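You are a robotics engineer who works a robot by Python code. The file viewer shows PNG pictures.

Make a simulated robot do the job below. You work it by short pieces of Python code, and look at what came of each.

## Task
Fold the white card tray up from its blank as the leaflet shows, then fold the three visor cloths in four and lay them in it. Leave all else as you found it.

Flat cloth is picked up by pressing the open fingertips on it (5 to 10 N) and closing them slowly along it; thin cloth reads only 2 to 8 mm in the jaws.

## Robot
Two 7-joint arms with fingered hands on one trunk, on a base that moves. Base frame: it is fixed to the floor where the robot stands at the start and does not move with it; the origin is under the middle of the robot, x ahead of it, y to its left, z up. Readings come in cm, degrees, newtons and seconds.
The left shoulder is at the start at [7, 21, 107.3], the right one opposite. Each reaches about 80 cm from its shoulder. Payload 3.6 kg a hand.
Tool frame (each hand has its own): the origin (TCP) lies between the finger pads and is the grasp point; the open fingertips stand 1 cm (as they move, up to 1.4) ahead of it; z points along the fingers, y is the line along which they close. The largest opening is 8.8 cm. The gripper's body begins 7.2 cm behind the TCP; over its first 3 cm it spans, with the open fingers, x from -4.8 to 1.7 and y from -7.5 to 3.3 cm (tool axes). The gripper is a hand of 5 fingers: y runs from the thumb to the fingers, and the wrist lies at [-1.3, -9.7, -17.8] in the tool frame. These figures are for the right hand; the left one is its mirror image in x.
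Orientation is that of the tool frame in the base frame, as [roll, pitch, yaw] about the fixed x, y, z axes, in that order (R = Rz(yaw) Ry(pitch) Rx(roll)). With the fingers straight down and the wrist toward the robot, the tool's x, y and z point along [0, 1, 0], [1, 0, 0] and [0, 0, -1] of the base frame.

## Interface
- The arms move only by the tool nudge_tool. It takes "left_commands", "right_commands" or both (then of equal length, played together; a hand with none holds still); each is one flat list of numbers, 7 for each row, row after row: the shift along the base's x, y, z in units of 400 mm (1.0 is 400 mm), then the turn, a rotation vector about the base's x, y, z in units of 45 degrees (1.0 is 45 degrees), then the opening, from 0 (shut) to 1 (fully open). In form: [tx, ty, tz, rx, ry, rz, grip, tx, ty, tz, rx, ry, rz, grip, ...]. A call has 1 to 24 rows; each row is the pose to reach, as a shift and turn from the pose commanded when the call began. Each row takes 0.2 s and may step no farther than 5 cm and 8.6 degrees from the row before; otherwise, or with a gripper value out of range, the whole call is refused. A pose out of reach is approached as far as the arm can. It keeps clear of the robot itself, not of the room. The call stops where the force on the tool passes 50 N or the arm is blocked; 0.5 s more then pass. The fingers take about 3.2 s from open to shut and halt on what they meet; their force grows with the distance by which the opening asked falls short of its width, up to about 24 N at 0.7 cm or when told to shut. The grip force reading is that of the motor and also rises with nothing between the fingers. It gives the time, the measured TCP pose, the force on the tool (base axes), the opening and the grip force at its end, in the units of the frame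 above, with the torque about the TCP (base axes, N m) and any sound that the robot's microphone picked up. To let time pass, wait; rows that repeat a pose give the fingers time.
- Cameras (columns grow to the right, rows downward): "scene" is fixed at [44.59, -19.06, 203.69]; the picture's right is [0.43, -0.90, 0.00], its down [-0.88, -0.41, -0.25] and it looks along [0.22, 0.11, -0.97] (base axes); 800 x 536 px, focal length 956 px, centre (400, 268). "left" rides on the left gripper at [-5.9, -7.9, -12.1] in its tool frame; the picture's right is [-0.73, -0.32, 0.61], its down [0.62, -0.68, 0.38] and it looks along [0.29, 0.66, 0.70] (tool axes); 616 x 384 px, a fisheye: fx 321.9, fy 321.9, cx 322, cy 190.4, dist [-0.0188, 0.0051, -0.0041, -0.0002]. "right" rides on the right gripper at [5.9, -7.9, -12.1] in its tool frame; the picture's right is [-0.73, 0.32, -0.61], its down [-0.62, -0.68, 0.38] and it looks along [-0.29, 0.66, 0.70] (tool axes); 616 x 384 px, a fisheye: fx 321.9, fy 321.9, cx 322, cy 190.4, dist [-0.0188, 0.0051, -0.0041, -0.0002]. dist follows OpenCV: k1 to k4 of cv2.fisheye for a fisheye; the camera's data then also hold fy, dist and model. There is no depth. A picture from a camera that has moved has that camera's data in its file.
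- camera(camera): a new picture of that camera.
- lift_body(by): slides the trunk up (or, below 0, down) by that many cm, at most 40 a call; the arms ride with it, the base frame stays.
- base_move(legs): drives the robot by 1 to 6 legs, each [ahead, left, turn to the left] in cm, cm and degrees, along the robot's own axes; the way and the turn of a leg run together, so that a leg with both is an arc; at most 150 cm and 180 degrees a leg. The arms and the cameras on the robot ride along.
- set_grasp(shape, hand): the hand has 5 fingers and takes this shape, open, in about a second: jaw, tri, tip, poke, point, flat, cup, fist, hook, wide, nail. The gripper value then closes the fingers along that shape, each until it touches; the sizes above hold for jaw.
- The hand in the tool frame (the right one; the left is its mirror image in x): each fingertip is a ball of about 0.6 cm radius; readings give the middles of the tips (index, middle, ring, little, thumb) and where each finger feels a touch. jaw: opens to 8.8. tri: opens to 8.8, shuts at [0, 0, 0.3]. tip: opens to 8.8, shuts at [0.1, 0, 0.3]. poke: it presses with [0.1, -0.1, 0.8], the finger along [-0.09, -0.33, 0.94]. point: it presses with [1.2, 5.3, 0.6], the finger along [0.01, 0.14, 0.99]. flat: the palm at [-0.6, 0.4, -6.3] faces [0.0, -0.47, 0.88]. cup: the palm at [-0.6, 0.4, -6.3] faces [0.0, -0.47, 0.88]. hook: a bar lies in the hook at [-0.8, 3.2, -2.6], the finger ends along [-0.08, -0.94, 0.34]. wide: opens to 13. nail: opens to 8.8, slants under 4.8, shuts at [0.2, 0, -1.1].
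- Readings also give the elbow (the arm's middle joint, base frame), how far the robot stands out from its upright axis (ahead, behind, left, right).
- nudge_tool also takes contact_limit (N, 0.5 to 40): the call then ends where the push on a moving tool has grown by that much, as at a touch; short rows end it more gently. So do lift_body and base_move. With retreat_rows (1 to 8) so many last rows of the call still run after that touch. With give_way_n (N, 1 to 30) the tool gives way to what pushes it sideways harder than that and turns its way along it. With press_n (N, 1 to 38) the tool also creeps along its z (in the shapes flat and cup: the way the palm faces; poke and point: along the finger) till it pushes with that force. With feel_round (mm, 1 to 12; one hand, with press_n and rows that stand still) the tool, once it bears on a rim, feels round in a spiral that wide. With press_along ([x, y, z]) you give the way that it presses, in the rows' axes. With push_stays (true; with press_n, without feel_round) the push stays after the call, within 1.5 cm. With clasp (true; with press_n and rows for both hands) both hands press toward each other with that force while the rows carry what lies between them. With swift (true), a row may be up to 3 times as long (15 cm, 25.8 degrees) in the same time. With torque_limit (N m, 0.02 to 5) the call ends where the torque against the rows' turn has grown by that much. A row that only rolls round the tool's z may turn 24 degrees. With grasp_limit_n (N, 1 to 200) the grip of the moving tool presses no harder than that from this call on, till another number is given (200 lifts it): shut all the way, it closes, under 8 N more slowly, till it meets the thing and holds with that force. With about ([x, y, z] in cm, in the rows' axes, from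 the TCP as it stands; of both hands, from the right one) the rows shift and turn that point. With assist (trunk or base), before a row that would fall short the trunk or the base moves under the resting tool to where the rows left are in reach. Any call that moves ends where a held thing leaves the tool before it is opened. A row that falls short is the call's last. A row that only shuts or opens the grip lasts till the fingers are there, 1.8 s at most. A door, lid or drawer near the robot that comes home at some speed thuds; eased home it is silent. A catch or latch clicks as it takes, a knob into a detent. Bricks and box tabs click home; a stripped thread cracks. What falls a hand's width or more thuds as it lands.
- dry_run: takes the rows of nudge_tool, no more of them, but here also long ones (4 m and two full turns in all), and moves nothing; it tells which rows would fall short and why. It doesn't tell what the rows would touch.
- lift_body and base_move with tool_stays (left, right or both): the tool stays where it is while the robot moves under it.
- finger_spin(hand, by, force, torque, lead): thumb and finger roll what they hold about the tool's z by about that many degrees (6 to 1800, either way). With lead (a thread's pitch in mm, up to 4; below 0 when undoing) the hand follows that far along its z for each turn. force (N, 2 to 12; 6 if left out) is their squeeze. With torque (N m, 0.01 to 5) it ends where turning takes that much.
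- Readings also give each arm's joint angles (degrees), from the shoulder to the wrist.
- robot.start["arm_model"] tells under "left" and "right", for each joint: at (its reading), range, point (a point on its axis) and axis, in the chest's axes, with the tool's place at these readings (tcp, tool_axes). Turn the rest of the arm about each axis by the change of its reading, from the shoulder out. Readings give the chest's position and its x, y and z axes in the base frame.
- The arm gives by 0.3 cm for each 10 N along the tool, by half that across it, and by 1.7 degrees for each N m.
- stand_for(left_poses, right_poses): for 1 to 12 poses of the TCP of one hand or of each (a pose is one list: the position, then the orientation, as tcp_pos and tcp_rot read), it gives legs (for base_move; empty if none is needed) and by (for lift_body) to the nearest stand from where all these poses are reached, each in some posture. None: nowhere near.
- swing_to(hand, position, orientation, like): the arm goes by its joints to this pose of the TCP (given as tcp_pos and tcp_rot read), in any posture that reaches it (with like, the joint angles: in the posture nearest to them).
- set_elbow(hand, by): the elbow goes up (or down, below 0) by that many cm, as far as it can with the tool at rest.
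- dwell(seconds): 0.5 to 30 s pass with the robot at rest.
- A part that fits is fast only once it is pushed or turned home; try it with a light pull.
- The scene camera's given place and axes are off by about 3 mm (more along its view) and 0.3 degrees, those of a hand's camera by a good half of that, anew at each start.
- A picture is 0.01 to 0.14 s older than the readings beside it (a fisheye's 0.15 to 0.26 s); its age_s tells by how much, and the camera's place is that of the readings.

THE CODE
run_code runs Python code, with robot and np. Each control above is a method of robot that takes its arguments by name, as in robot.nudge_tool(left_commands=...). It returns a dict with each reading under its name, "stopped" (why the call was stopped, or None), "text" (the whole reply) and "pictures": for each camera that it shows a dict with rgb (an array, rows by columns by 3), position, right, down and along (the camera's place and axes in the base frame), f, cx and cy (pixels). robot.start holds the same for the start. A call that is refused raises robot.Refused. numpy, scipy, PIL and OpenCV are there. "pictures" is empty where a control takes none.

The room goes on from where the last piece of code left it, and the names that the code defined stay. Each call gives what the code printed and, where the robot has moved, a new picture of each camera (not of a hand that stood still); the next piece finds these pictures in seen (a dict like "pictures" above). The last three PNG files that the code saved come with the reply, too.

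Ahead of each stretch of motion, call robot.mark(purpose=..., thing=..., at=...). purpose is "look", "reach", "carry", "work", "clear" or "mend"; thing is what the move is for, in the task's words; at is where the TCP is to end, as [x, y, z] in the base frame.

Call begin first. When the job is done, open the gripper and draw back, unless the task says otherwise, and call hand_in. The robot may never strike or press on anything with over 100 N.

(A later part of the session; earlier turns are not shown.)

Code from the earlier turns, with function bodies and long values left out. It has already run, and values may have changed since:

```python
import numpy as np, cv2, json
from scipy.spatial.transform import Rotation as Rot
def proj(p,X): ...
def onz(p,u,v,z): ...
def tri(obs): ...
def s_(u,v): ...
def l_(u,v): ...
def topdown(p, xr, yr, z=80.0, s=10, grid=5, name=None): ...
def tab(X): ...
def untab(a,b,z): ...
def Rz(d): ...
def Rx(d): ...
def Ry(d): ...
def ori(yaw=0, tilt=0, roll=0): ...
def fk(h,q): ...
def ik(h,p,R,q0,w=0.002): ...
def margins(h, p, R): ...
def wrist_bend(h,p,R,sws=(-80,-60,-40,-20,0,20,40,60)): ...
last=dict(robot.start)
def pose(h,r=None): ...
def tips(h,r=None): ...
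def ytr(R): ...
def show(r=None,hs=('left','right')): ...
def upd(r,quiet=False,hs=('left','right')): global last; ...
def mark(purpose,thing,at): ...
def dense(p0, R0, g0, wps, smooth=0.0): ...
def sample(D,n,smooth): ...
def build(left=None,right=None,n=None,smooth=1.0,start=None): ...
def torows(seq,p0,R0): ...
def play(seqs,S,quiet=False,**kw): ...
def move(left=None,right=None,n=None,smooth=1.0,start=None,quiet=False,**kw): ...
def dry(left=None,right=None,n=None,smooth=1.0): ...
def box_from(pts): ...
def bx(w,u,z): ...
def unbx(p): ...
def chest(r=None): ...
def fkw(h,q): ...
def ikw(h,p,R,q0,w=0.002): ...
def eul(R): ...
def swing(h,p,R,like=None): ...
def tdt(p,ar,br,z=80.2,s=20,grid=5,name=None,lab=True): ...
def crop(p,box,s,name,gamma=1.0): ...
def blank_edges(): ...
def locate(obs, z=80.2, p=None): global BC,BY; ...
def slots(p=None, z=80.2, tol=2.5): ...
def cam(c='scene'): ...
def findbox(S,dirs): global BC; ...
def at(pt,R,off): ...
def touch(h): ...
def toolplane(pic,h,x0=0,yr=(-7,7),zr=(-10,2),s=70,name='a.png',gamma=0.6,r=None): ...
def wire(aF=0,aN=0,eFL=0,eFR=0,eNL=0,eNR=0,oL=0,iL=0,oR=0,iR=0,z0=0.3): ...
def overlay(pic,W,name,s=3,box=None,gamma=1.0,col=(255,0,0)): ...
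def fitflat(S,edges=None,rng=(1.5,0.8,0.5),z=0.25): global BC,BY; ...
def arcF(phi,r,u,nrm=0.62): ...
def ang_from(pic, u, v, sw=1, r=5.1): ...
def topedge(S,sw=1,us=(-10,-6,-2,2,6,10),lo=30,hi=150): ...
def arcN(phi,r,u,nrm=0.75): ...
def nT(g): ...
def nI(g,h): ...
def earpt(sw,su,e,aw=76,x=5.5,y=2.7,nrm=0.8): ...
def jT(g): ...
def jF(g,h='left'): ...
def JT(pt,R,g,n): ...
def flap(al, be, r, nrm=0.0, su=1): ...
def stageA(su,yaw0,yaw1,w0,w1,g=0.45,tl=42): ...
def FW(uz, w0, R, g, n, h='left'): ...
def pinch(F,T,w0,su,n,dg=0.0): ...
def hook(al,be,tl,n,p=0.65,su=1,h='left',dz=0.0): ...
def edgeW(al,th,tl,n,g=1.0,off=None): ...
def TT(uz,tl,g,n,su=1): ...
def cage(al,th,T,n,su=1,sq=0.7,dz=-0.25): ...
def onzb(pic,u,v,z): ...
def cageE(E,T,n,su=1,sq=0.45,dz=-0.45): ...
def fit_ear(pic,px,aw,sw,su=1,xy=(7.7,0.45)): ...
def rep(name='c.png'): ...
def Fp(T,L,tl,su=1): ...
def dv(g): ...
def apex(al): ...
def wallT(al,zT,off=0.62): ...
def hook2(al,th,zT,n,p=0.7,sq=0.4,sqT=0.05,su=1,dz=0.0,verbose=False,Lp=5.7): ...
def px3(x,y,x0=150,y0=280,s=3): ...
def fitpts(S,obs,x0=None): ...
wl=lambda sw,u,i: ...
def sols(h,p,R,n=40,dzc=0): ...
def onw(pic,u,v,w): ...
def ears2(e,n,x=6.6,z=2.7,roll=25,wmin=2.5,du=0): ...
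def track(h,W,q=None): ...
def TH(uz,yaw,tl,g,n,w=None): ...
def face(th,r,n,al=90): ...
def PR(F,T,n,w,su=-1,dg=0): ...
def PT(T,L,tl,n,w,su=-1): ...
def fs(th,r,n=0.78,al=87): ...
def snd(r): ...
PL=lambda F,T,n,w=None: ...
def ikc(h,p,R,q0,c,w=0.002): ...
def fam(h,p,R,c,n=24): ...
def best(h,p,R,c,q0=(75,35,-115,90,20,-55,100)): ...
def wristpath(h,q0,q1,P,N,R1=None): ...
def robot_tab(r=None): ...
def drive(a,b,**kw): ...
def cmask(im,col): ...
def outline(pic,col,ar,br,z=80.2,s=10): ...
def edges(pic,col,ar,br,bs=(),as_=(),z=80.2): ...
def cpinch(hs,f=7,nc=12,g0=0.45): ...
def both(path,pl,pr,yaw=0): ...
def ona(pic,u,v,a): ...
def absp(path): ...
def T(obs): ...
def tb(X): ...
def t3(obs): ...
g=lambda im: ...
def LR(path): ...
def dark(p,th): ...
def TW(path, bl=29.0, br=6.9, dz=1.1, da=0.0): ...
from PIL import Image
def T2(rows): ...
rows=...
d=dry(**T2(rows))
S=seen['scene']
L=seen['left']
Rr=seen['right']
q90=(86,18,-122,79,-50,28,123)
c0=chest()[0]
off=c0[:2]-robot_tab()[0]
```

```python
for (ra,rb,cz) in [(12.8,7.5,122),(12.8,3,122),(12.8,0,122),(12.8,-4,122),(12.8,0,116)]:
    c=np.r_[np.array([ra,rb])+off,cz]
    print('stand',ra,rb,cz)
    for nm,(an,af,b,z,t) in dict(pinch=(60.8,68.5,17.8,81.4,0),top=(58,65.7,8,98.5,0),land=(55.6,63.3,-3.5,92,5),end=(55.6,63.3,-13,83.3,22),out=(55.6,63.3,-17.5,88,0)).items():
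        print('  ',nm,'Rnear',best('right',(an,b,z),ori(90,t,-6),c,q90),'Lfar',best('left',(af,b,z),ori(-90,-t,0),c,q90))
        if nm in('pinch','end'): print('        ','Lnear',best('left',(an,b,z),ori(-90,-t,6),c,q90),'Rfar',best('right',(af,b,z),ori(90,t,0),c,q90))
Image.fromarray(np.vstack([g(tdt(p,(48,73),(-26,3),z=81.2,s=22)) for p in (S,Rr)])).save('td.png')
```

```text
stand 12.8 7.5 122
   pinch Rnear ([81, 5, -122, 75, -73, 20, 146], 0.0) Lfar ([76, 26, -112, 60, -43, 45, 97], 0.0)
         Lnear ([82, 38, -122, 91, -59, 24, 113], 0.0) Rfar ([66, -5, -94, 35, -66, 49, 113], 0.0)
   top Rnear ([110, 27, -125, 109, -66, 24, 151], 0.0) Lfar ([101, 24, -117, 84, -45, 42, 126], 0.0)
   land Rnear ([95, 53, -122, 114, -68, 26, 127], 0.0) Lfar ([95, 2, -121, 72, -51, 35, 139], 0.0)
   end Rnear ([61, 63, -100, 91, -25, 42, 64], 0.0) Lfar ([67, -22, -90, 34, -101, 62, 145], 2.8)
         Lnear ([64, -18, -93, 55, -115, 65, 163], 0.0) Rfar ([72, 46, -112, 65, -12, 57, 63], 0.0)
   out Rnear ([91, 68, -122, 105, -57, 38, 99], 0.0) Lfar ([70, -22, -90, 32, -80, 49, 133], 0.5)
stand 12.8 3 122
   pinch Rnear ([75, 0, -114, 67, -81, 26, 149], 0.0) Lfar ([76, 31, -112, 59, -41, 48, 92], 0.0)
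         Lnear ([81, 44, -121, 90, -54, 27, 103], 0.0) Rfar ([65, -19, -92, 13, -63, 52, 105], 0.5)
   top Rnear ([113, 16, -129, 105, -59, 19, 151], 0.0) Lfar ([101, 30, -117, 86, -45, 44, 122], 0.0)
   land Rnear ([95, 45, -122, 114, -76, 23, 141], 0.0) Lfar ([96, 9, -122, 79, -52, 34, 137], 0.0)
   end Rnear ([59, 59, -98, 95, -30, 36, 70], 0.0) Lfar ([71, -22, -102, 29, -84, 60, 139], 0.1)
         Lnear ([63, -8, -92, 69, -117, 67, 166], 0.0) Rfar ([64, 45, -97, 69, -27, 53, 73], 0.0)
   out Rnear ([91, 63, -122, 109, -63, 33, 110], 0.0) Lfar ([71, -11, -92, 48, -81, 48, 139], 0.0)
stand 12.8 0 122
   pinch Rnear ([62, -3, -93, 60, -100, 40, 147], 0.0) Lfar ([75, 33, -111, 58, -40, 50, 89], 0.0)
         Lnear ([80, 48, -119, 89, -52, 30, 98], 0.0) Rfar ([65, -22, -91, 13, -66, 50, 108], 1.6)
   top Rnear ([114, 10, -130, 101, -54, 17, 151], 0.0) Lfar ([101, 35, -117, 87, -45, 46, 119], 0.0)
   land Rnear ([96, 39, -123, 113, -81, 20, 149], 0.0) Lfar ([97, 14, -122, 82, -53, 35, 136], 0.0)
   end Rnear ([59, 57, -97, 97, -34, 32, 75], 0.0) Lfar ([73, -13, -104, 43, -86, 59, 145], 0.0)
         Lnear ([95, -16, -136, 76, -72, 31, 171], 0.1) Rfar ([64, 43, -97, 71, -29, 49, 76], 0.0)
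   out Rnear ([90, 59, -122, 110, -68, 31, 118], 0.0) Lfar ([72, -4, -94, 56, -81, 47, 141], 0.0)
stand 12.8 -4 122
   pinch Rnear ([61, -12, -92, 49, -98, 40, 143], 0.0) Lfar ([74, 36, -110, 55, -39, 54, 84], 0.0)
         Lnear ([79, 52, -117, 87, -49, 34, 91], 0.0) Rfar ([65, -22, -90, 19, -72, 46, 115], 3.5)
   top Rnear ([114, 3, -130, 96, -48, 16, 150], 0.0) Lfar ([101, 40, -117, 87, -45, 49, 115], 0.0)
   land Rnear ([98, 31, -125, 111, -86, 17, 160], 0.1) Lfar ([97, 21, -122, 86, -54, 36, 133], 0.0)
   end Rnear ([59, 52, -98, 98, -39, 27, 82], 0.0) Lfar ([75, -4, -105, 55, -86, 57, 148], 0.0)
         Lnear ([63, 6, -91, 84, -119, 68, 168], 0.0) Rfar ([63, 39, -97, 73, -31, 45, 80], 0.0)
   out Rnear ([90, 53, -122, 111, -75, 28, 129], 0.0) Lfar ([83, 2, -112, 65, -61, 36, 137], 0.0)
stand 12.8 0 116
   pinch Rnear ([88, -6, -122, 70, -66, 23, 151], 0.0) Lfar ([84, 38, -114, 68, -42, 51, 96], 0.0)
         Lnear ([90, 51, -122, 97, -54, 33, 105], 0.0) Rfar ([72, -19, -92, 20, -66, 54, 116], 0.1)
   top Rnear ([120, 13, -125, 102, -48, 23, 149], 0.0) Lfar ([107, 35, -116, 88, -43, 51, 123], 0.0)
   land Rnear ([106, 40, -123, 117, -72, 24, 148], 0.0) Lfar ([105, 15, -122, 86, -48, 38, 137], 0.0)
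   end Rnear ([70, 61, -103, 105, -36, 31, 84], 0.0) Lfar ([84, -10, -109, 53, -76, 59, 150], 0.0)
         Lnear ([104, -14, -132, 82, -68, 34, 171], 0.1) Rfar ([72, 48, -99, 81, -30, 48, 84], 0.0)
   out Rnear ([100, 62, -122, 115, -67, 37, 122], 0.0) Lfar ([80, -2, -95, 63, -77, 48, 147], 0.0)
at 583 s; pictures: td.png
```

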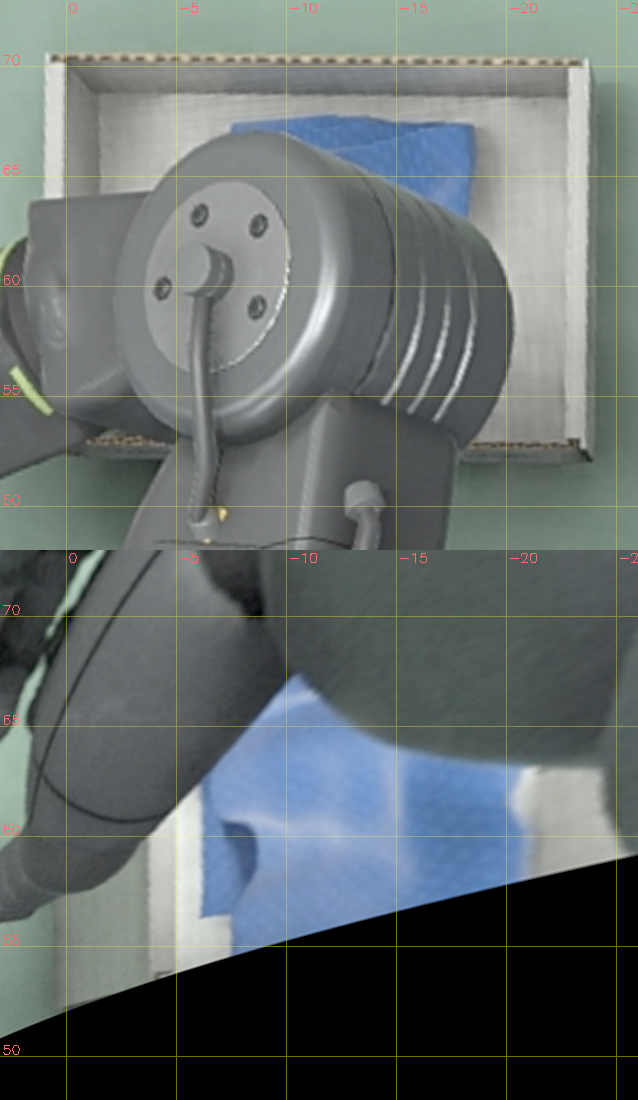

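```python
def hpts(h,p,R,op=0.45):
    s=1 if h=='right' else -1; w=0.65+4.4*op
    P=[(0.5,w,.3,.7),(-.9,w,.3,.7),(-2.3,w,0,.7),(-3.6,w,-1.2,.7),(0,-w,.3,.7),(0,-w-1,-3,1.1),(-.5,-5.5,-7.5,2.0)]
    for x in(0.7,-1.5,-3.8):
        P+=[(x,w+1,-3,1.0),(x,w+1,-5.5,1.0),(x,2.3,-8,1.0),(x,-1,-9.5,1.2),(x,-4,-11,1.2)]
    P+=[(5.9,-7.9,-12.1,2.2),(5.9,-9,-13.5,2.2),(-1.3,-7,-13.5,3.3),(-1.3,-9.7,-17.8,4.3)]
    P=np.array(P); X=P[:,:3]*[s,1,1]
    return p+X@R.T,P[:,3]
def hgap(pl,Rl,pr,Rr_,op=0.45):
    A,ra=hpts('left',pl,Rl,op);B,rb=hpts('right',pr,Rr_,op)
    D=np.linalg.norm(A[:,None]-B[None],axis=2)-ra[:,None]-rb[None]; i=np.unravel_index(D.argmin(),D.shape); return round(float(D.min()),1),(int(i[0]),int(i[1]))
c=chest()[0]
RN=ori(90,0,-6);RF=ori(-90,0,0)
pN=np.array([60.8,17.9,84.5]);pF=np.array([68.5,17.7,84.5])
qN=best('right',pN+[-.5,0,2],RN,c,q90)[0]; qF=best('left',pF+[.5,0,2],RF,c,q90)[0]; print(qN,qF)
N=16
wr=wristpath('right',last['right_joint angles'],qN,[pose('right')[0],(56.8,9.5,90.5),(58.5,14,90),pN+[-.5,0,2]],N,RN)
wlf=wristpath('left',last['left_joint angles'],qF,[pose('left')[0],(63,28.5,91),(69.5,24,90.5),pF+[.5,0,2]],N,RF)
pr_=(pose('right')[1],pose('left')[1])
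for a,b in zip(wr,wlf):
    st=[np.degrees(Rot.from_matrix(x[1]@y.T).magnitude()).round(1) for x,y in zip((a,b),pr_)]; pr_=(a[1],b[1])
    print(a[0].round(1),np.round(ytr(a[1])),a[3][3].round(0),'|',b[0].round(1),np.round(ytr(b[1])),b[3][3].round(0),st,hgap(b[0],b[1],a[0],a[1],0.6),hpts('right',a[0],a[1])[0][:,2].min().round(1))
print(hgap(pF,RF,pN,RN,0.6),hgap(pF,RF,pN,RN,0))
```

```text
[92, 5, -126, 84, -69, 18, 151] [83, 29, -114, 67, -43, 46, 103]
[56.6  8.5 89.5] [4. 2. 7.] [ 50. -20. 122.] | [57.8 28.5 89.4] [-2.  4. -6.] [ 35.  55. 120.] [np.float64(7.1), np.float64(5.3)] (7.5, (22, 22)) 89.2
[56.7  9.1 90.1] [ 9.  4. 11.] [ 50. -21. 123.] | [59.1 28.5 89.8] [-5.  7. -8.] [ 35.  56. 120.] [np.float64(6.6), np.float64(5.1)] (9.7, (22, 22)) 89.6
[56.9  9.7 90.5] [13.  6. 15.] [ 50. -22. 123.] | [60.5 28.5 90.2] [ -8.  10. -10.] [ 34.  56. 120.] [np.float64(6.2), np.float64(5.0)] (11.8, (22, 22)) 89.9
[57.1 10.4 90.4] [17.  9. 17.] [ 49. -23. 123.] | [61.8 28.5 90.6] [-12.  14. -10.] [ 34.  56. 120.] [np.float64(5.7), np.float64(5.1)] (13.6, (22, 22)) 89.7
[57.4 11.1 90.3] [22. 11. 19.] [ 49. -23. 123.] | [63.1 28.4 91. ] [-16.  17. -10.] [ 34.  56. 120.] [np.float64(5.7), np.float64(5.3)] (13.9, (0, 0)) 89.5
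[57.7 11.9 90.2] [26. 13. 20.] [ 49. -23. 122.] | [64.2 27.6 90.9] [-22.  19. -10.] [ 35.  55. 120.] [np.float64(5.8), np.float64(6.2)] (12.5, (0, 0)) 89.4
[58.  12.6 90.2] [32. 15. 21.] [ 49. -23. 122.] | [65.4 26.9 90.8] [-29.  20.  -8.] [ 36.  55. 120.] [np.float64(6.0), np.float64(6.4)] (11.1, (7, 7)) 89.2
[58.2 13.3 90.1] [38. 17. 20.] [ 49. -23. 122.] | [66.5 26.1 90.7] [-36.  21.  -6.] [ 37.  54. 119.] [np.float64(6.3), np.float64(6.6)] (9.9, (7, 7)) 89.0
[58.5 14.  90. ] [45. 18. 18.] [ 50. -22. 122.] | [67.7 25.3 90.6] [-43.  21.  -4.] [ 39.  53. 119.] [np.float64(6.6), np.float64(6.7)] (8.8, (7, 12)) 88.9
[58.8 14.6 89.5] [52. 18. 15.] [ 50. -22. 122.] | [68.8 24.5 90.6] [-50.  20.  -1.] [ 40.  52. 119.] [np.float64(6.8), np.float64(6.8)] (7.5, (7, 17)) 88.4
[59.  15.1 89. ] [59. 17. 12.] [ 50. -21. 122.] | [69.5 23.6 90.2] [-57.  18.   1.] [ 41.  51. 119.] [np.float64(7.1), np.float64(7.1)] (5.8, (7, 17)) 87.9
[59.3 15.7 88.5] [67. 16.  8.] [ 50. -20. 122.] | [69.4 22.4 89.5] [-65.  15.   2.] [ 43.  49. 119.] [np.float64(7.3), np.float64(7.6)] (4.1, (7, 17)) 87.5
[59.5 16.2 88. ] [73. 13.  4.] [ 51. -19. 122.] | [69.3 21.2 88.7] [-72.  12.   2.] [ 44.  48. 119.] [np.float64(7.4), np.float64(7.7)] (3.1, (8, 18)) 87.1
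[59.8 16.8 87.5] [80.  9.  1.] [ 51. -17. 122.] | [69.2 20.  88. ] [-78.   8.   2.] [ 45.  46. 118.] [np.float64(7.5), np.float64(7.6)] (3.0, (9, 19)) 86.8
[60.  17.3 87. ] [85.  5. -3.] [ 51. -16. 121.] | [69.1 18.9 87.2] [-84.   4.   1.] [ 47.  44. 118.] [np.float64(7.5), np.float64(7.5)] (2.8, (10, 19)) 86.5
[60.3 17.9 86.5] [90. -0. -6.] [ 51. -14. 121.] | [69.  17.7 86.5] [-90.  -0.  -0.] [ 48.  41. 117.] [np.float64(7.5), np.float64(7.2)] (3.1, (10, 20)) 86.1
(2.2, (5, 17)) (2.2, (5, 17))
at 583 s; pictures: none, as the robot has not moved
```

```python
WR_=[(o[0],o[1],0.45+0.15*min(1,(i+1)/8),-1) for i,o in enumerate(wr)]+[(np.array([60.8,17.9,83.3]),RN,0.6,-3)]
WL_=[(o[0],o[1],0.45+0.15*min(1,(i+1)/8),-1) for i,o in enumerate(wlf)]+[(np.array([68.5,17.7,83.3]),RF,0.6,-3)]
d=dry(left=WL_,right=WR_)
if d['text'].startswith('every'):
    mark('reach','black visor cloth (middle of the strip)',(60.8,17.9,81.4))
    r=move(left=WL_,right=WR_,grasp_limit_n=200)
    for h in('left','right'): print(np.round(tips(h),1).tolist())
```

```text
19 rows: every row is in reach
left fingertips at the last pose, as now bent (base frame): [[58.4, 38.0, 83.0], [59.7, 38.5, 82.9], [61.1, 39.1, 83.3], [62.2, 39.4, 84.3], [57.0, 43.1, 83.1]]
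right fingertips at the last pose, as now bent (base frame): [[49.2, 40.4, 82.8], [50.5, 40.9, 83.1], [51.9, 41.4, 83.5], [52.9, 41.9, 84.7], [51.5, 35.7, 83.1]]
t 587.6 stopped None | robot [9.37, 11.5, 20.6] chest z 121.61
  * left joints allow a turn about the tool's z of [40.0, -30.0]
  * right joints allow a turn about the tool's z of [130.0, -70.0]
  left [68.55 17.65 83.27] [-90.1  -0.2   0.3] F [-0.2 -0.2 -0.6] w 5.21 gf 0.0 elb [ 49.  39. 118.] q [87, 24, -129, 66, -25, 40, 91]
  right [60.78 17.86 83.28] [90.   0.1 -5.9] F [-0.4 -0.4  1.3] w 5.21 gf 0.0 elb [ 51. -10. 122.] q [95, -2, -140, 79, -22, 9, 113]
[[68.1, 14.5, 83.0], [69.4, 14.5, 82.9], [70.9, 14.5, 83.2], [72.1, 14.0, 84.3], [68.5, 20.9, 83.2]]
[[60.3, 21.2, 82.8], [61.7, 21.1, 83.1], [63.2, 21.0, 83.5], [64.2, 21.4, 84.6], [60.8, 14.6, 83.0]]
at 588 s; pictures: scene, right, left
```

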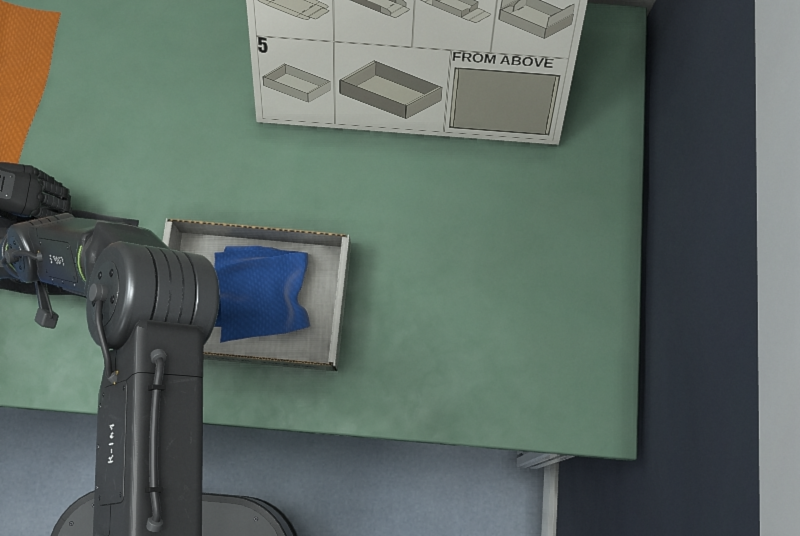

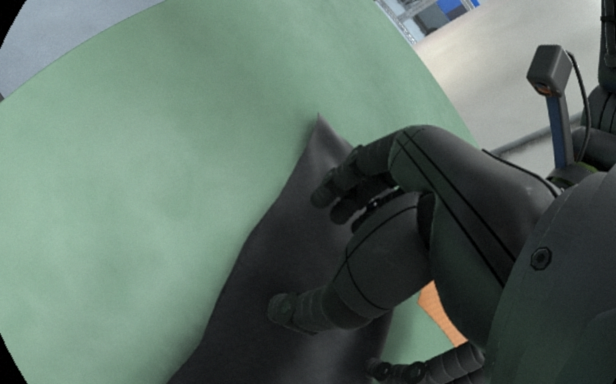

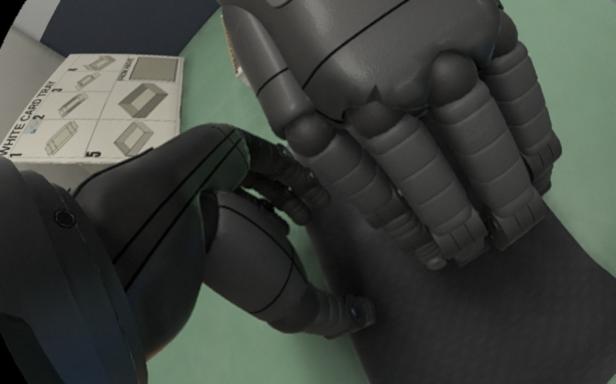

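```python
RN=ori(90,1.5,-5);RF=ori(-90,1.5,0)
r=move(left=[(np.array([68.5,17.7,81.6]),RF,0.6,-3)],right=[(np.array([60.8,17.9,81.6]),RN,0.6,-3)],quiet=True)
mark('work','black visor cloth (pinch up)',(60.8,17.9,81.1))
r=cpinch(('left','right'),f=8,nc=16,g0=0.6)
L0=cam('left');R0=cam('right')
pl=pose('left')[0];pr=pose('right')[0]
mark('carry','black visor cloth',(60.8,17.9,85.5))
r=move(left=[(np.array([pl[0],pl[1],85.5]),RF,0,-6)],right=[(np.array([pr[0],pr[1],85.5]),RN,0,-6)])
Image.fromarray(np.vstack([g(L0['rgb']),g(R0['rgb'])])).save('h.png')
```

```text
t 598.0 stopped None | robot [9.37, 11.5, 20.6] chest z 121.7
  * left_mean force [-0.52, -0.59, 7.16]
  * right_mean force [-0.5, -0.26, 7.31]
  * left joints allow a turn about the tool's z of [30.0, -70.0]
  * right joints allow a turn about the tool's z of [20.0, -60.0]
  left [68.39 17.65 81.02] [-90.1   1.8  -0.2] F [-3.3  1.   7.2] w 0.5 gf 24.8 elb [ 48.  39. 116.] q [82, 24, -126, 60, -23, 41, 87]
  right [60.93 18.04 81.1 ] [90.   1.8 -5.1] F [ 2.  -1.1  8.1] w 0.59 gf 23.9 elb [ 51. -11. 119.] q [88, -1, -136, 74, -28, 11, 113]
  no touch
  left [[68.25, 16.74, 80.78], [69.31, 16.82, 80.86], [70.75, 17.16, 81.02], [72.04, 17.06, 82.03], [68.45, 17.94, 80.94]]
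  no touch
  right [[60.31, 18.95, 80.82], [61.88, 18.93, 80.88], [63.23, 18.56, 81.29], [64.22, 18.63, 82.43], [60.76, 17.73, 81.04]]
t 600.4 stopped None | robot [9.37, 11.5, 20.6] chest z 121.7
  * left joints allow a turn about the tool's z of [40.0, -30.0]
  * right joints allow a turn about the tool's z of [20.0, -70.0]
  left [68.46 17.75 85.11] [-89.7   1.2   0.1] F [-1.5  0.2 -1.4] w 0.47 gf 24.0 elb [ 48.  40. 119.] q [89, 26, -128, 68, -25, 40, 92]
  right [60.86 18.04 85.14] [90.1  1.5 -5. ] F [ 0.4 -1.  -0.9] w 0.31 gf 23.9 elb [ 51. -12. 123.] q [96, 0, -137, 81, -26, 10, 116]
at 601 s; pictures: scene, right, left, h.png
```

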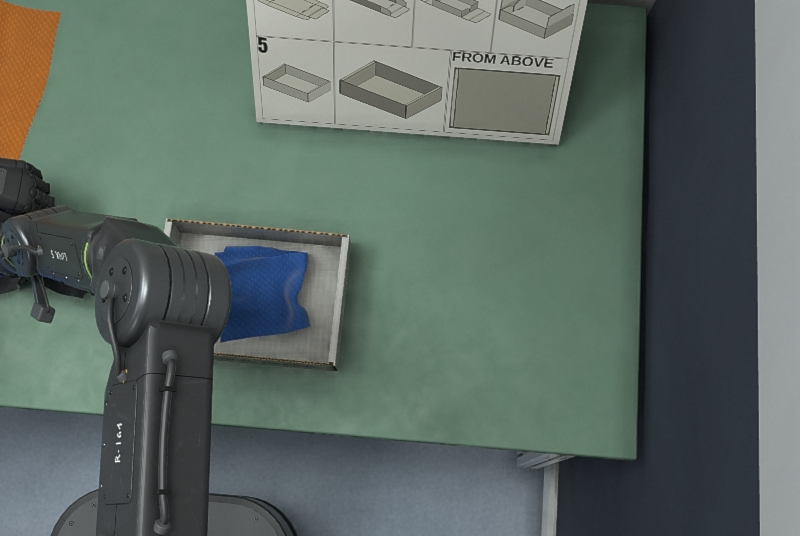

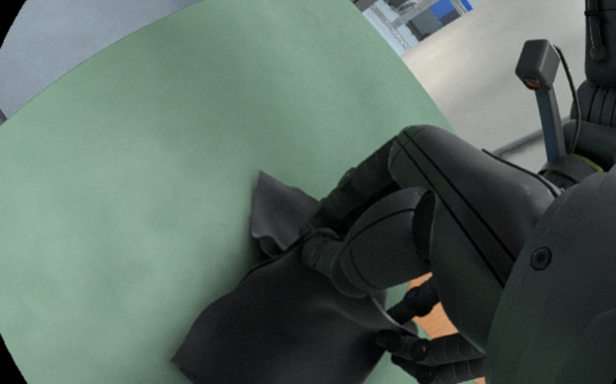

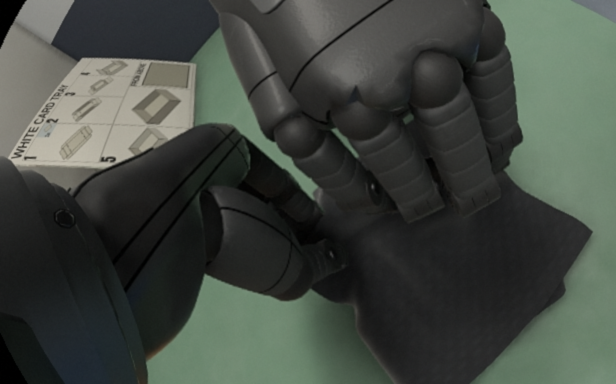

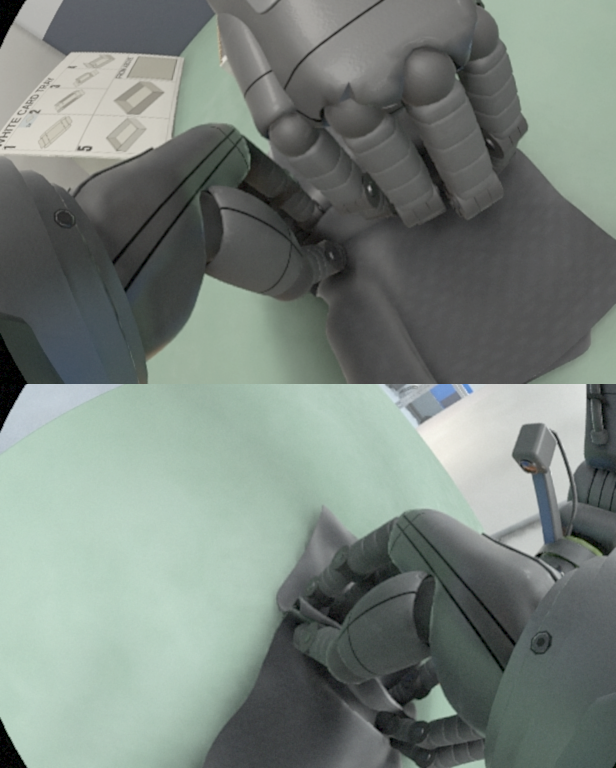

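```python
Rr=cam('right');L=cam('left')
crop(Rr,(160,150,400,384),5,'r.png',0.45)
crop(R0,(220,150,400,330),6,'r0.png',0.45)
crop(L,(280,150,616,384),3,'l.png',0.45)
for h in('left','right'): print(np.round(tips(h),2).tolist())
```

```text
[[68.33, 16.83, 84.86], [69.39, 16.92, 84.95], [70.84, 17.36, 85.11], [72.1, 17.17, 86.13], [68.28, 18.05, 85.07]]
[[60.1, 18.83, 84.82], [61.93, 18.87, 84.9], [63.17, 18.45, 85.2], [64.25, 18.52, 86.49], [60.83, 18.03, 85.27]]
at 601 s; pictures: r.png, r0.png, l.png
```

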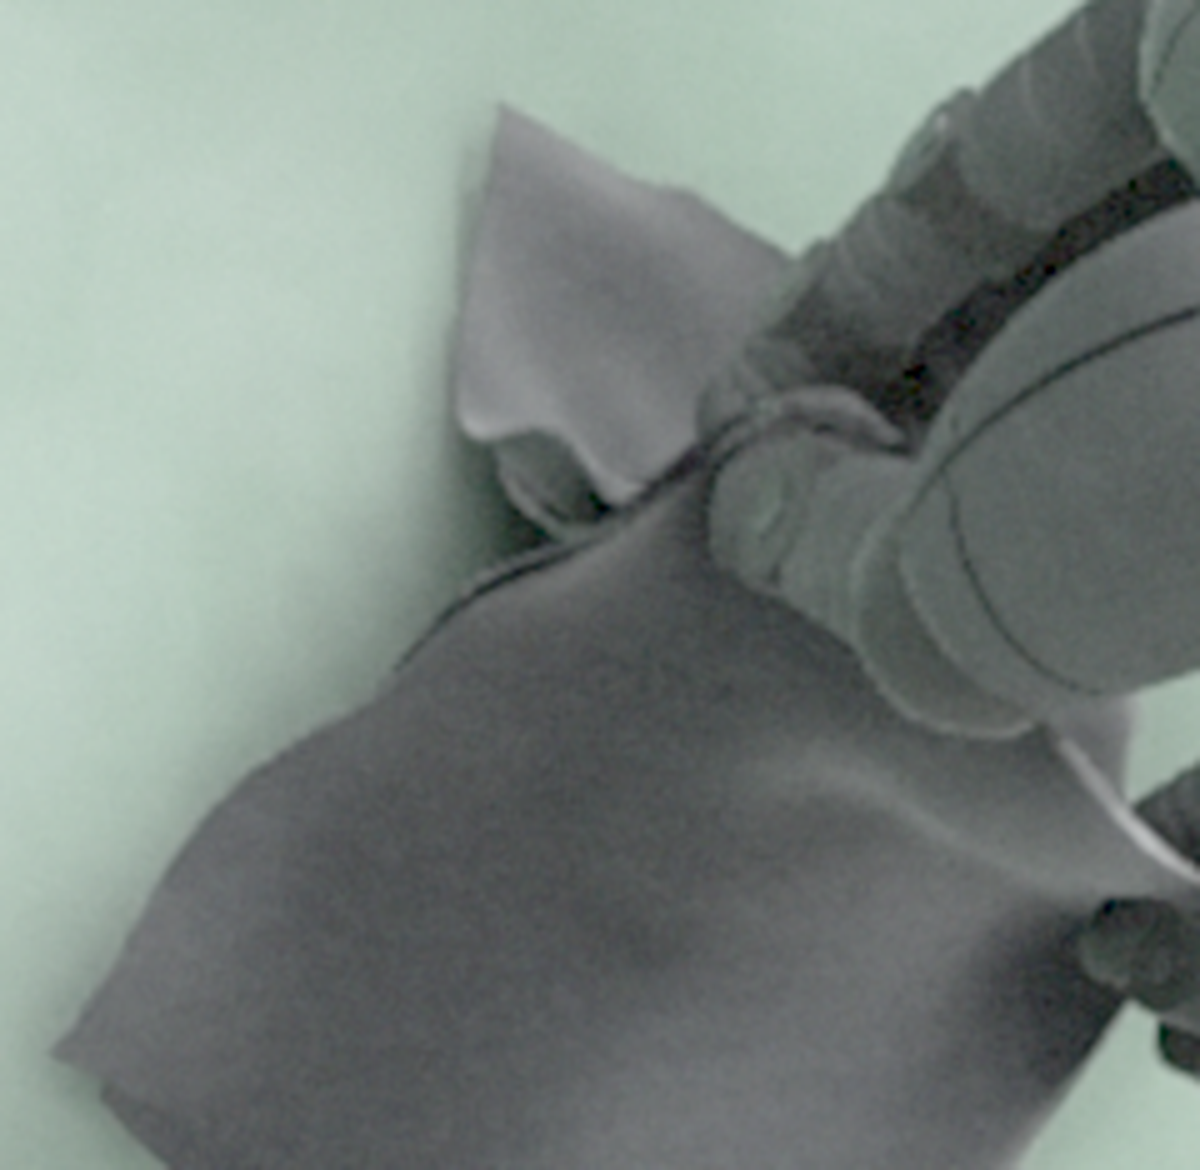

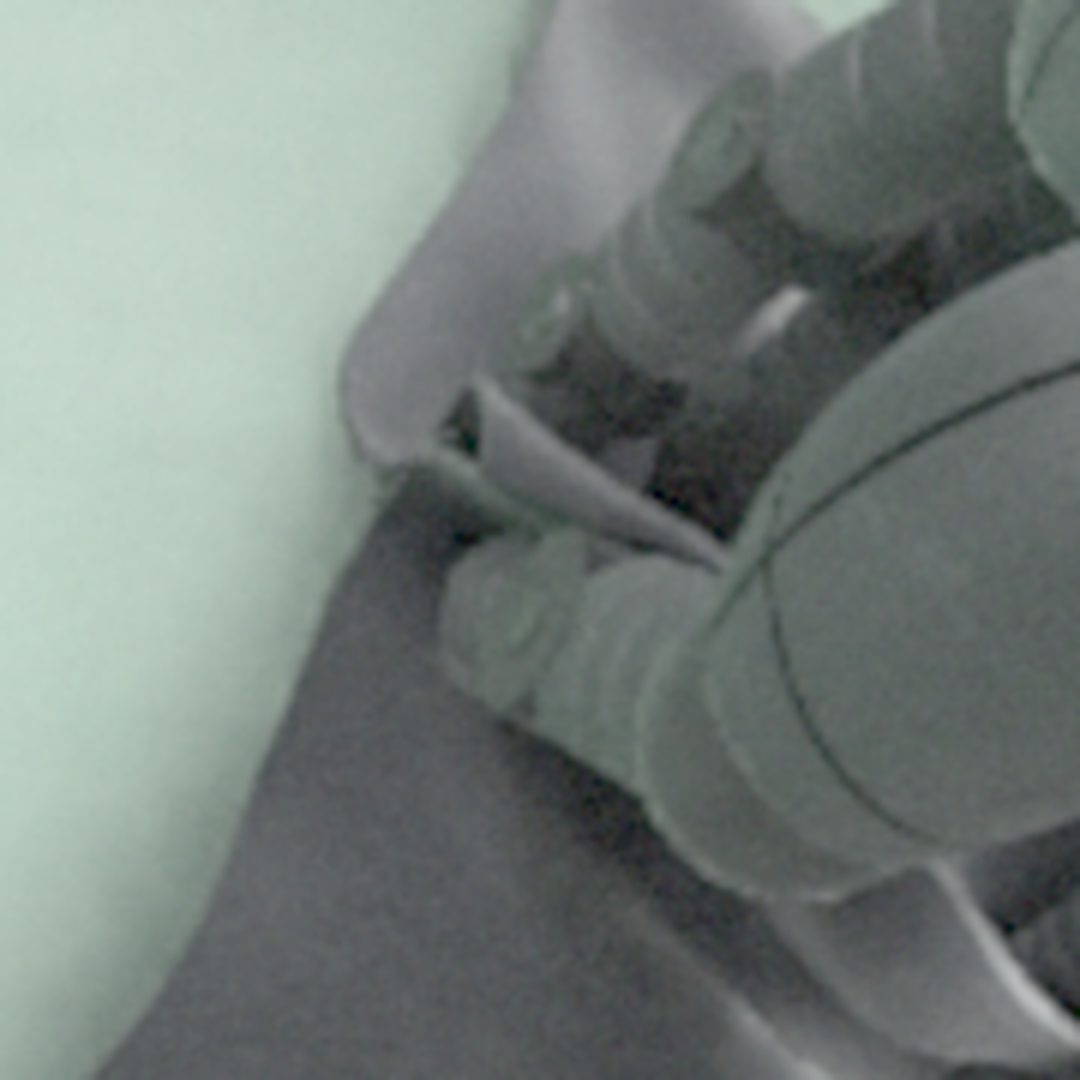

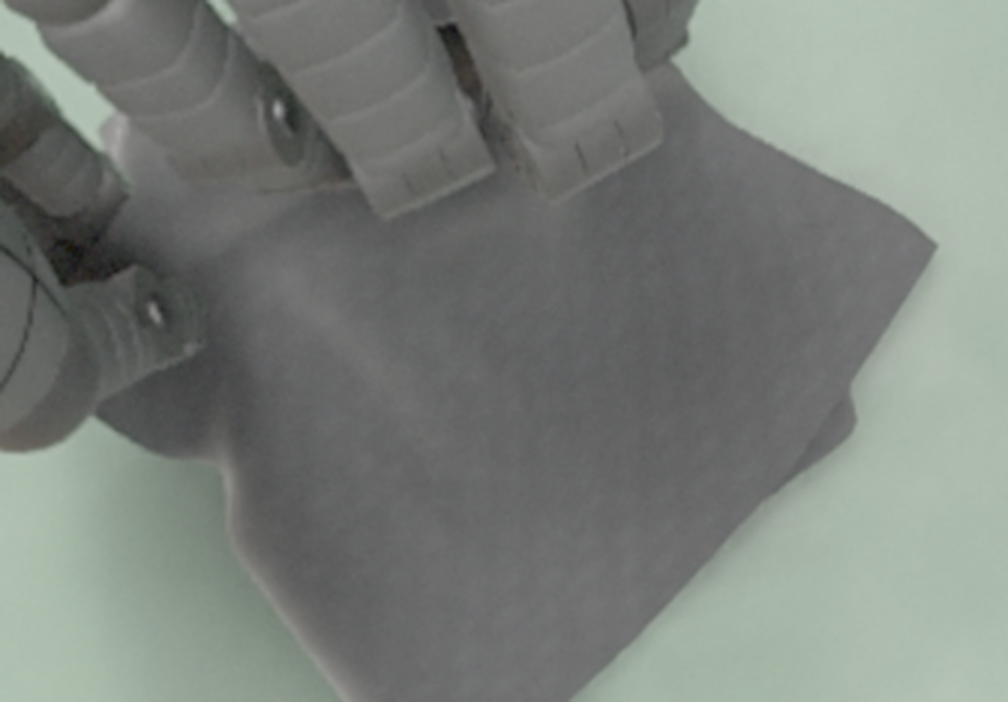

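```python
def T3(rows,da=7.6,db=-0.25):
    # rows: (a of near pinch,b,z,lean toward travel(-b),g,n)
    return dict(left=[(np.array([a+da,b+db,z]),ori(-90,-t+1.5,0),gg,n) for a,b,z,t,gg,n in rows],right=[(np.array([a,b,z]),ori(90,t+1.5,-5),gg,n) for a,b,z,t,gg,n in rows])
rows=[(60.85,18.0,91.0,0,0,-6),(59.5,17.2,95,0,0,-4),(57.0,15.0,98.2,0,0,-5)]
d=dry(**T3(rows))
if d['text'].startswith('every'):
    mark('carry','black visor cloth',(55.6,-13,83.3))
    r=move(**T3(rows))
```

```text
15 rows: every row is in reach
left fingertips at the last pose, as now bent (base frame): [[55.5, 35.6, 97.9], [56.4, 36.1, 98.0], [57.7, 37.0, 98.2], [58.9, 37.2, 99.2], [55.1, 36.7, 98.1]]
right fingertips at the last pose, as now bent (base frame): [[47.4, 34.8, 97.9], [48.8, 35.2, 98.0], [50.2, 35.2, 98.3], [51.2, 35.6, 99.5], [48.3, 34.1, 98.3]]
t 604.3 stopped None | robot [9.37, 11.5, 20.6] chest z 121.71
  * left joints allow a turn about the tool's z of [50.0, -30.0]
  * right joints allow a turn about the tool's z of [50.0, -80.0]
  left [64.6  14.7  98.17] [-90.2   1.8   0.1] F [-1.6 -0.  -1.5] w 0.47 gf 24.4 elb [ 46.  43. 129.] q [109, 32, -130, 91, -30, 38, 110]
  right [57.01 14.95 98.15] [90.   1.5 -5.1] F [1.1 0.1 0.2] w 0.19 gf 24.1 elb [ 48. -15. 135.] q [120, 7, -137, 105, -20, 9, 122]
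at 604 s; pictures: scene, right, left
```

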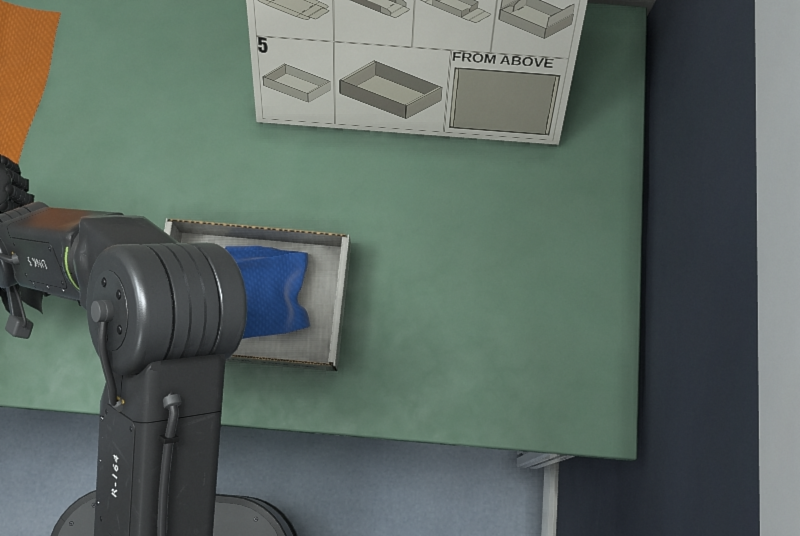

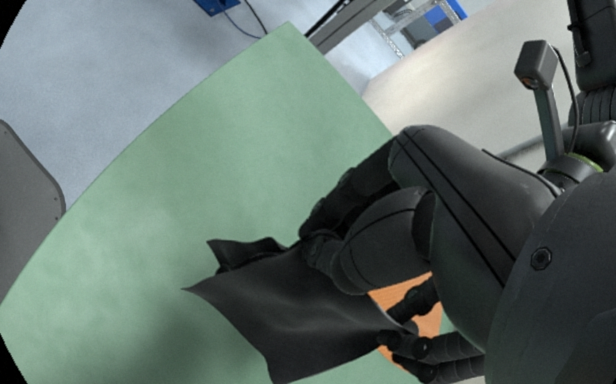

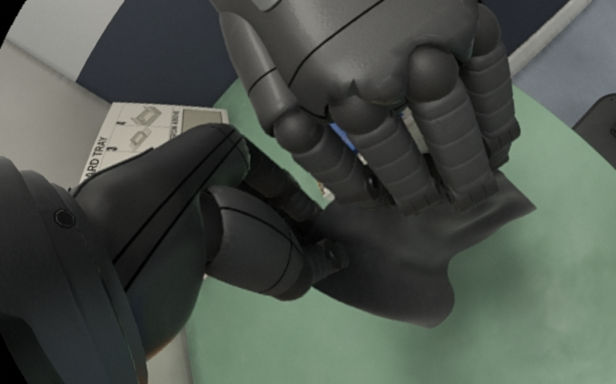

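```python
S=seen['scene'];L=seen['left'];Rr=seen['right']
crop(Rr,(160,200,420,384),4,'r.png',0.45)
crop(L,(290,150,560,340),4,'l.png',0.45)
crop(S,(0,220,120,350),7,'s.png',0.45)
print(t3([(L,536,209),(Rr,207,241)]),t3([(S,41,311),(Rr,181,289)]))
for h in('left','right'): print(np.round(tips(h),2).tolist())
```

```text
(array([54.43, 16.16, 89.13]), [0.02, 0.02]) (array([55.27, 12.79, 87.37]), [0.26, 0.26])
[[64.46, 13.78, 97.93], [65.52, 13.86, 98.02], [66.98, 14.29, 98.18], [68.24, 14.1, 99.2], [64.42, 15.0, 98.13]]
[[56.74, 15.9, 97.89], [58.08, 15.76, 97.95], [59.34, 15.2, 98.29], [60.39, 15.19, 99.51], [57.21, 14.94, 98.1]]
at 604 s; pictures: r.png, l.png, s.png
```

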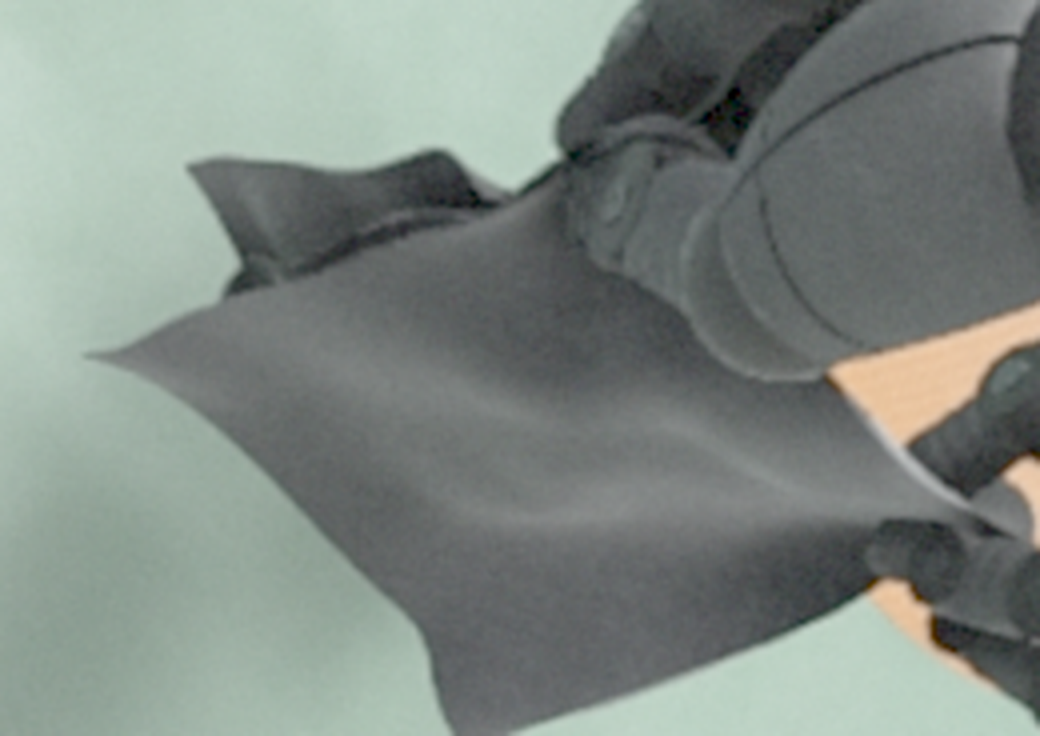

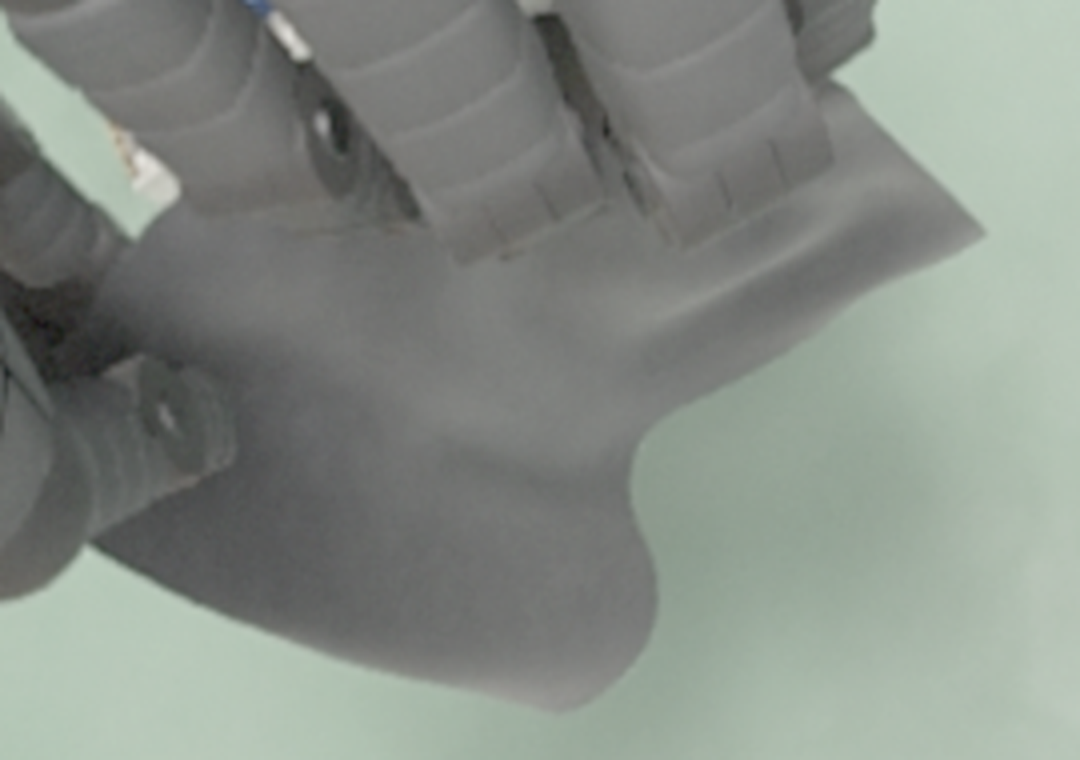

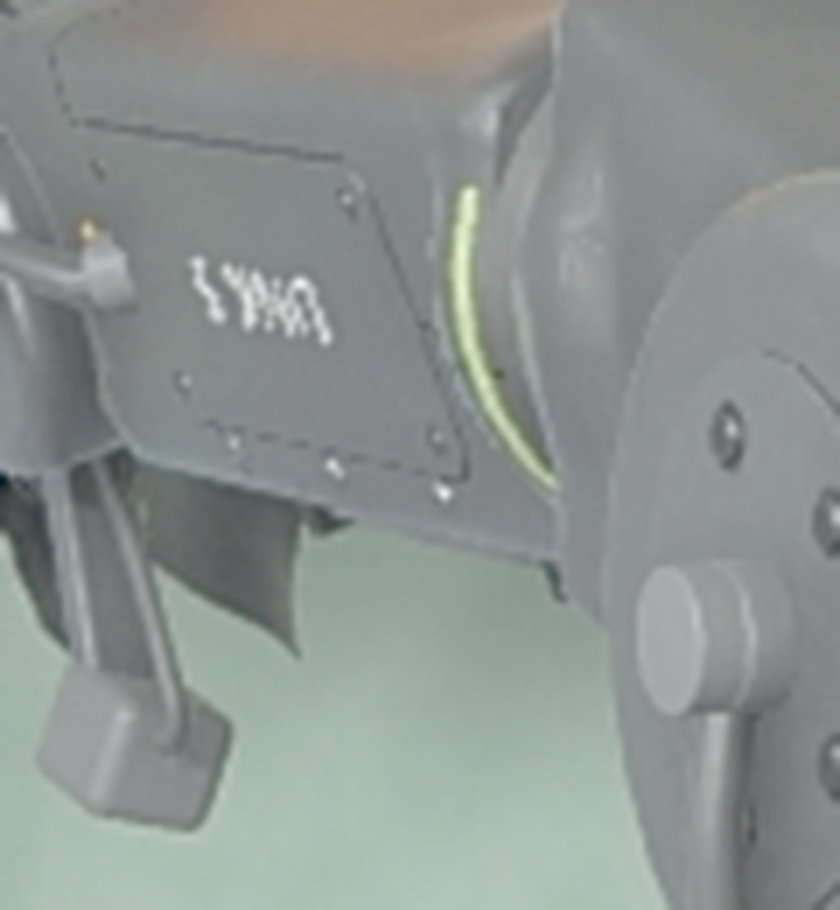

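```python
r=drive(12.8,-4.5)
show(r)
pl=pose('left')[0];pr=pose('right')[0]; da_=pl[0]-pr[0]; db_=pl[1]-pr[1]; print(da_,db_)
rows=[(56.3,-1.0,98.0,0,0,-4),(56.0,-3.4,96.3,1,0,-4),(56.0,-3.9,93.2,2,0,-4)]
d=dry(**T3(rows,da_,db_))
if d['text'].startswith('every'):
    r=move(**T3(rows,da_,db_))
```

```text
t 606.0 stopped None | robot [13.69, 0.4, 20.8] chest z 121.71
  left [64.63  2.63 98.18] [-90.2   1.7   0. ] F [-1.5  0.6 -1. ] w 0.47 gf 24.1 elb [ 46.  31. 129.] q [109, 32, -130, 91, -30, 38, 110]
  right [57.05  2.89 98.23] [90.1  1.5 -4.9] F [ 0.8 -0.8  0.3] w 0.19 gf 24.3 elb [ 48. -27. 135.] q [120, 7, -137, 105, -20, 10, 122]
SOUND []
(array([12.9553917 , -4.44228835]), 0.1999999999999993)
t 606.0 stopped None | robot [13.69, 0.4, 20.8] chest z 121.71
  left [64.63  2.63 98.18] [-90.2   1.7   0. ] F [-1.5  0.6 -1. ] w 0.47 gf 24.1 elb [ 46.  31. 129.] q [109, 32, -130, 91, -30, 38, 110]
  right [57.05  2.89 98.23] [90.1  1.5 -4.9] F [ 0.8 -0.8  0.3] w 0.19 gf 24.3 elb [ 48. -27. 135.] q [120, 7, -137, 105, -20, 10, 122]
7.581724851102599 -0.26447737554148976
12 rows: every row is in reach
left fingertips at the last pose, as now bent (base frame): [[61.2, 17.7, 92.9], [62.1, 18.2, 93.0], [63.3, 19.1, 93.2], [64.5, 19.3, 94.2], [60.7, 18.8, 93.1]]
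right fingertips at the last pose, as now bent (base frame): [[53.2, 16.9, 92.9], [54.5, 17.3, 93.0], [55.9, 17.3, 93.3], [56.9, 17.5, 94.5], [54.0, 16.2, 93.2]]
t 609.8 stopped None | robot [13.69, 0.4, 20.8] chest z 121.71
  * left joints allow a turn about the tool's z of [60.0, -20.0]
  * right joints allow a turn about the tool's z of [160.0, -80.0]
  left [63.53 -4.09 93.2 ] [-89.9  -0.1  -0.1] F [-1.6  0.1 -0.5] w 0.47 gf 24.2 elb [ 49.  25. 127.] q [104, 20, -132, 88, -30, 29, 116]
  right [55.99 -3.81 93.21] [90.1  3.6 -5. ] F [ 0.1 -0.6  0.5] w 0.19 gf 24.5 elb [ 48. -34. 131.] q [113, 19, -141, 111, -25, 5, 112]
at 610 s; pictures: scene, right, left
```

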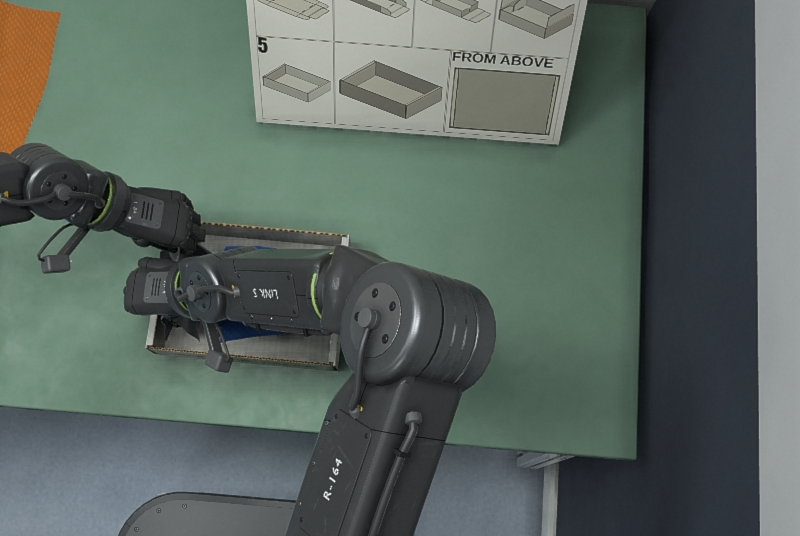

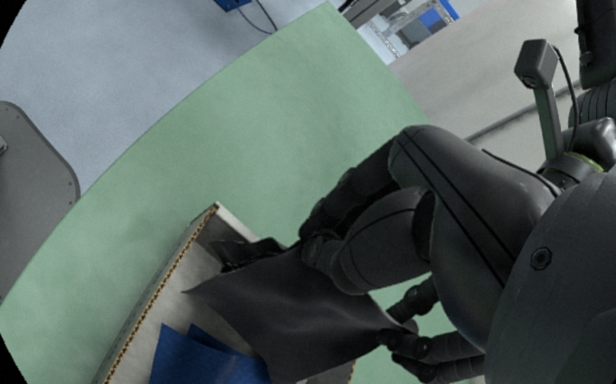

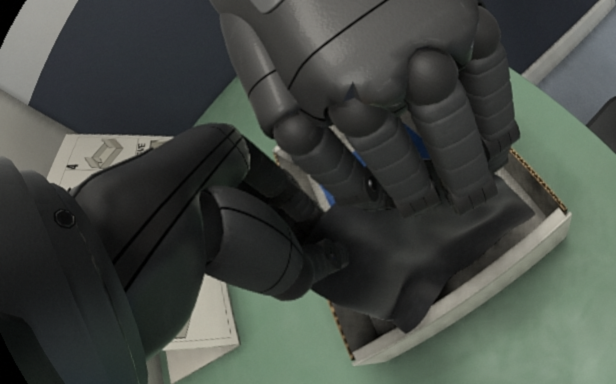

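```python
S=seen['scene'];L=seen['left'];Rr=seen['right']
crop(Rr,(130,190,420,384),4,'r.png',0.45)
crop(L,(290,150,590,384),4,'l.png',0.45)
crop(S,(130,210,360,380),5,'s.png',0.45)
print(tab(onz(L,408,333,85.8)),tab(onz(L,353,362,85.8)),tab(onz(L,571,212,85.8)))
```

```text
[64.55872029 -0.33721971 85.8       ] [69.0567186 -0.4154252 85.8      ] [52.02817173 -0.22631967 85.8       ]
at 610 s; pictures: r.png, l.png, s.png
```

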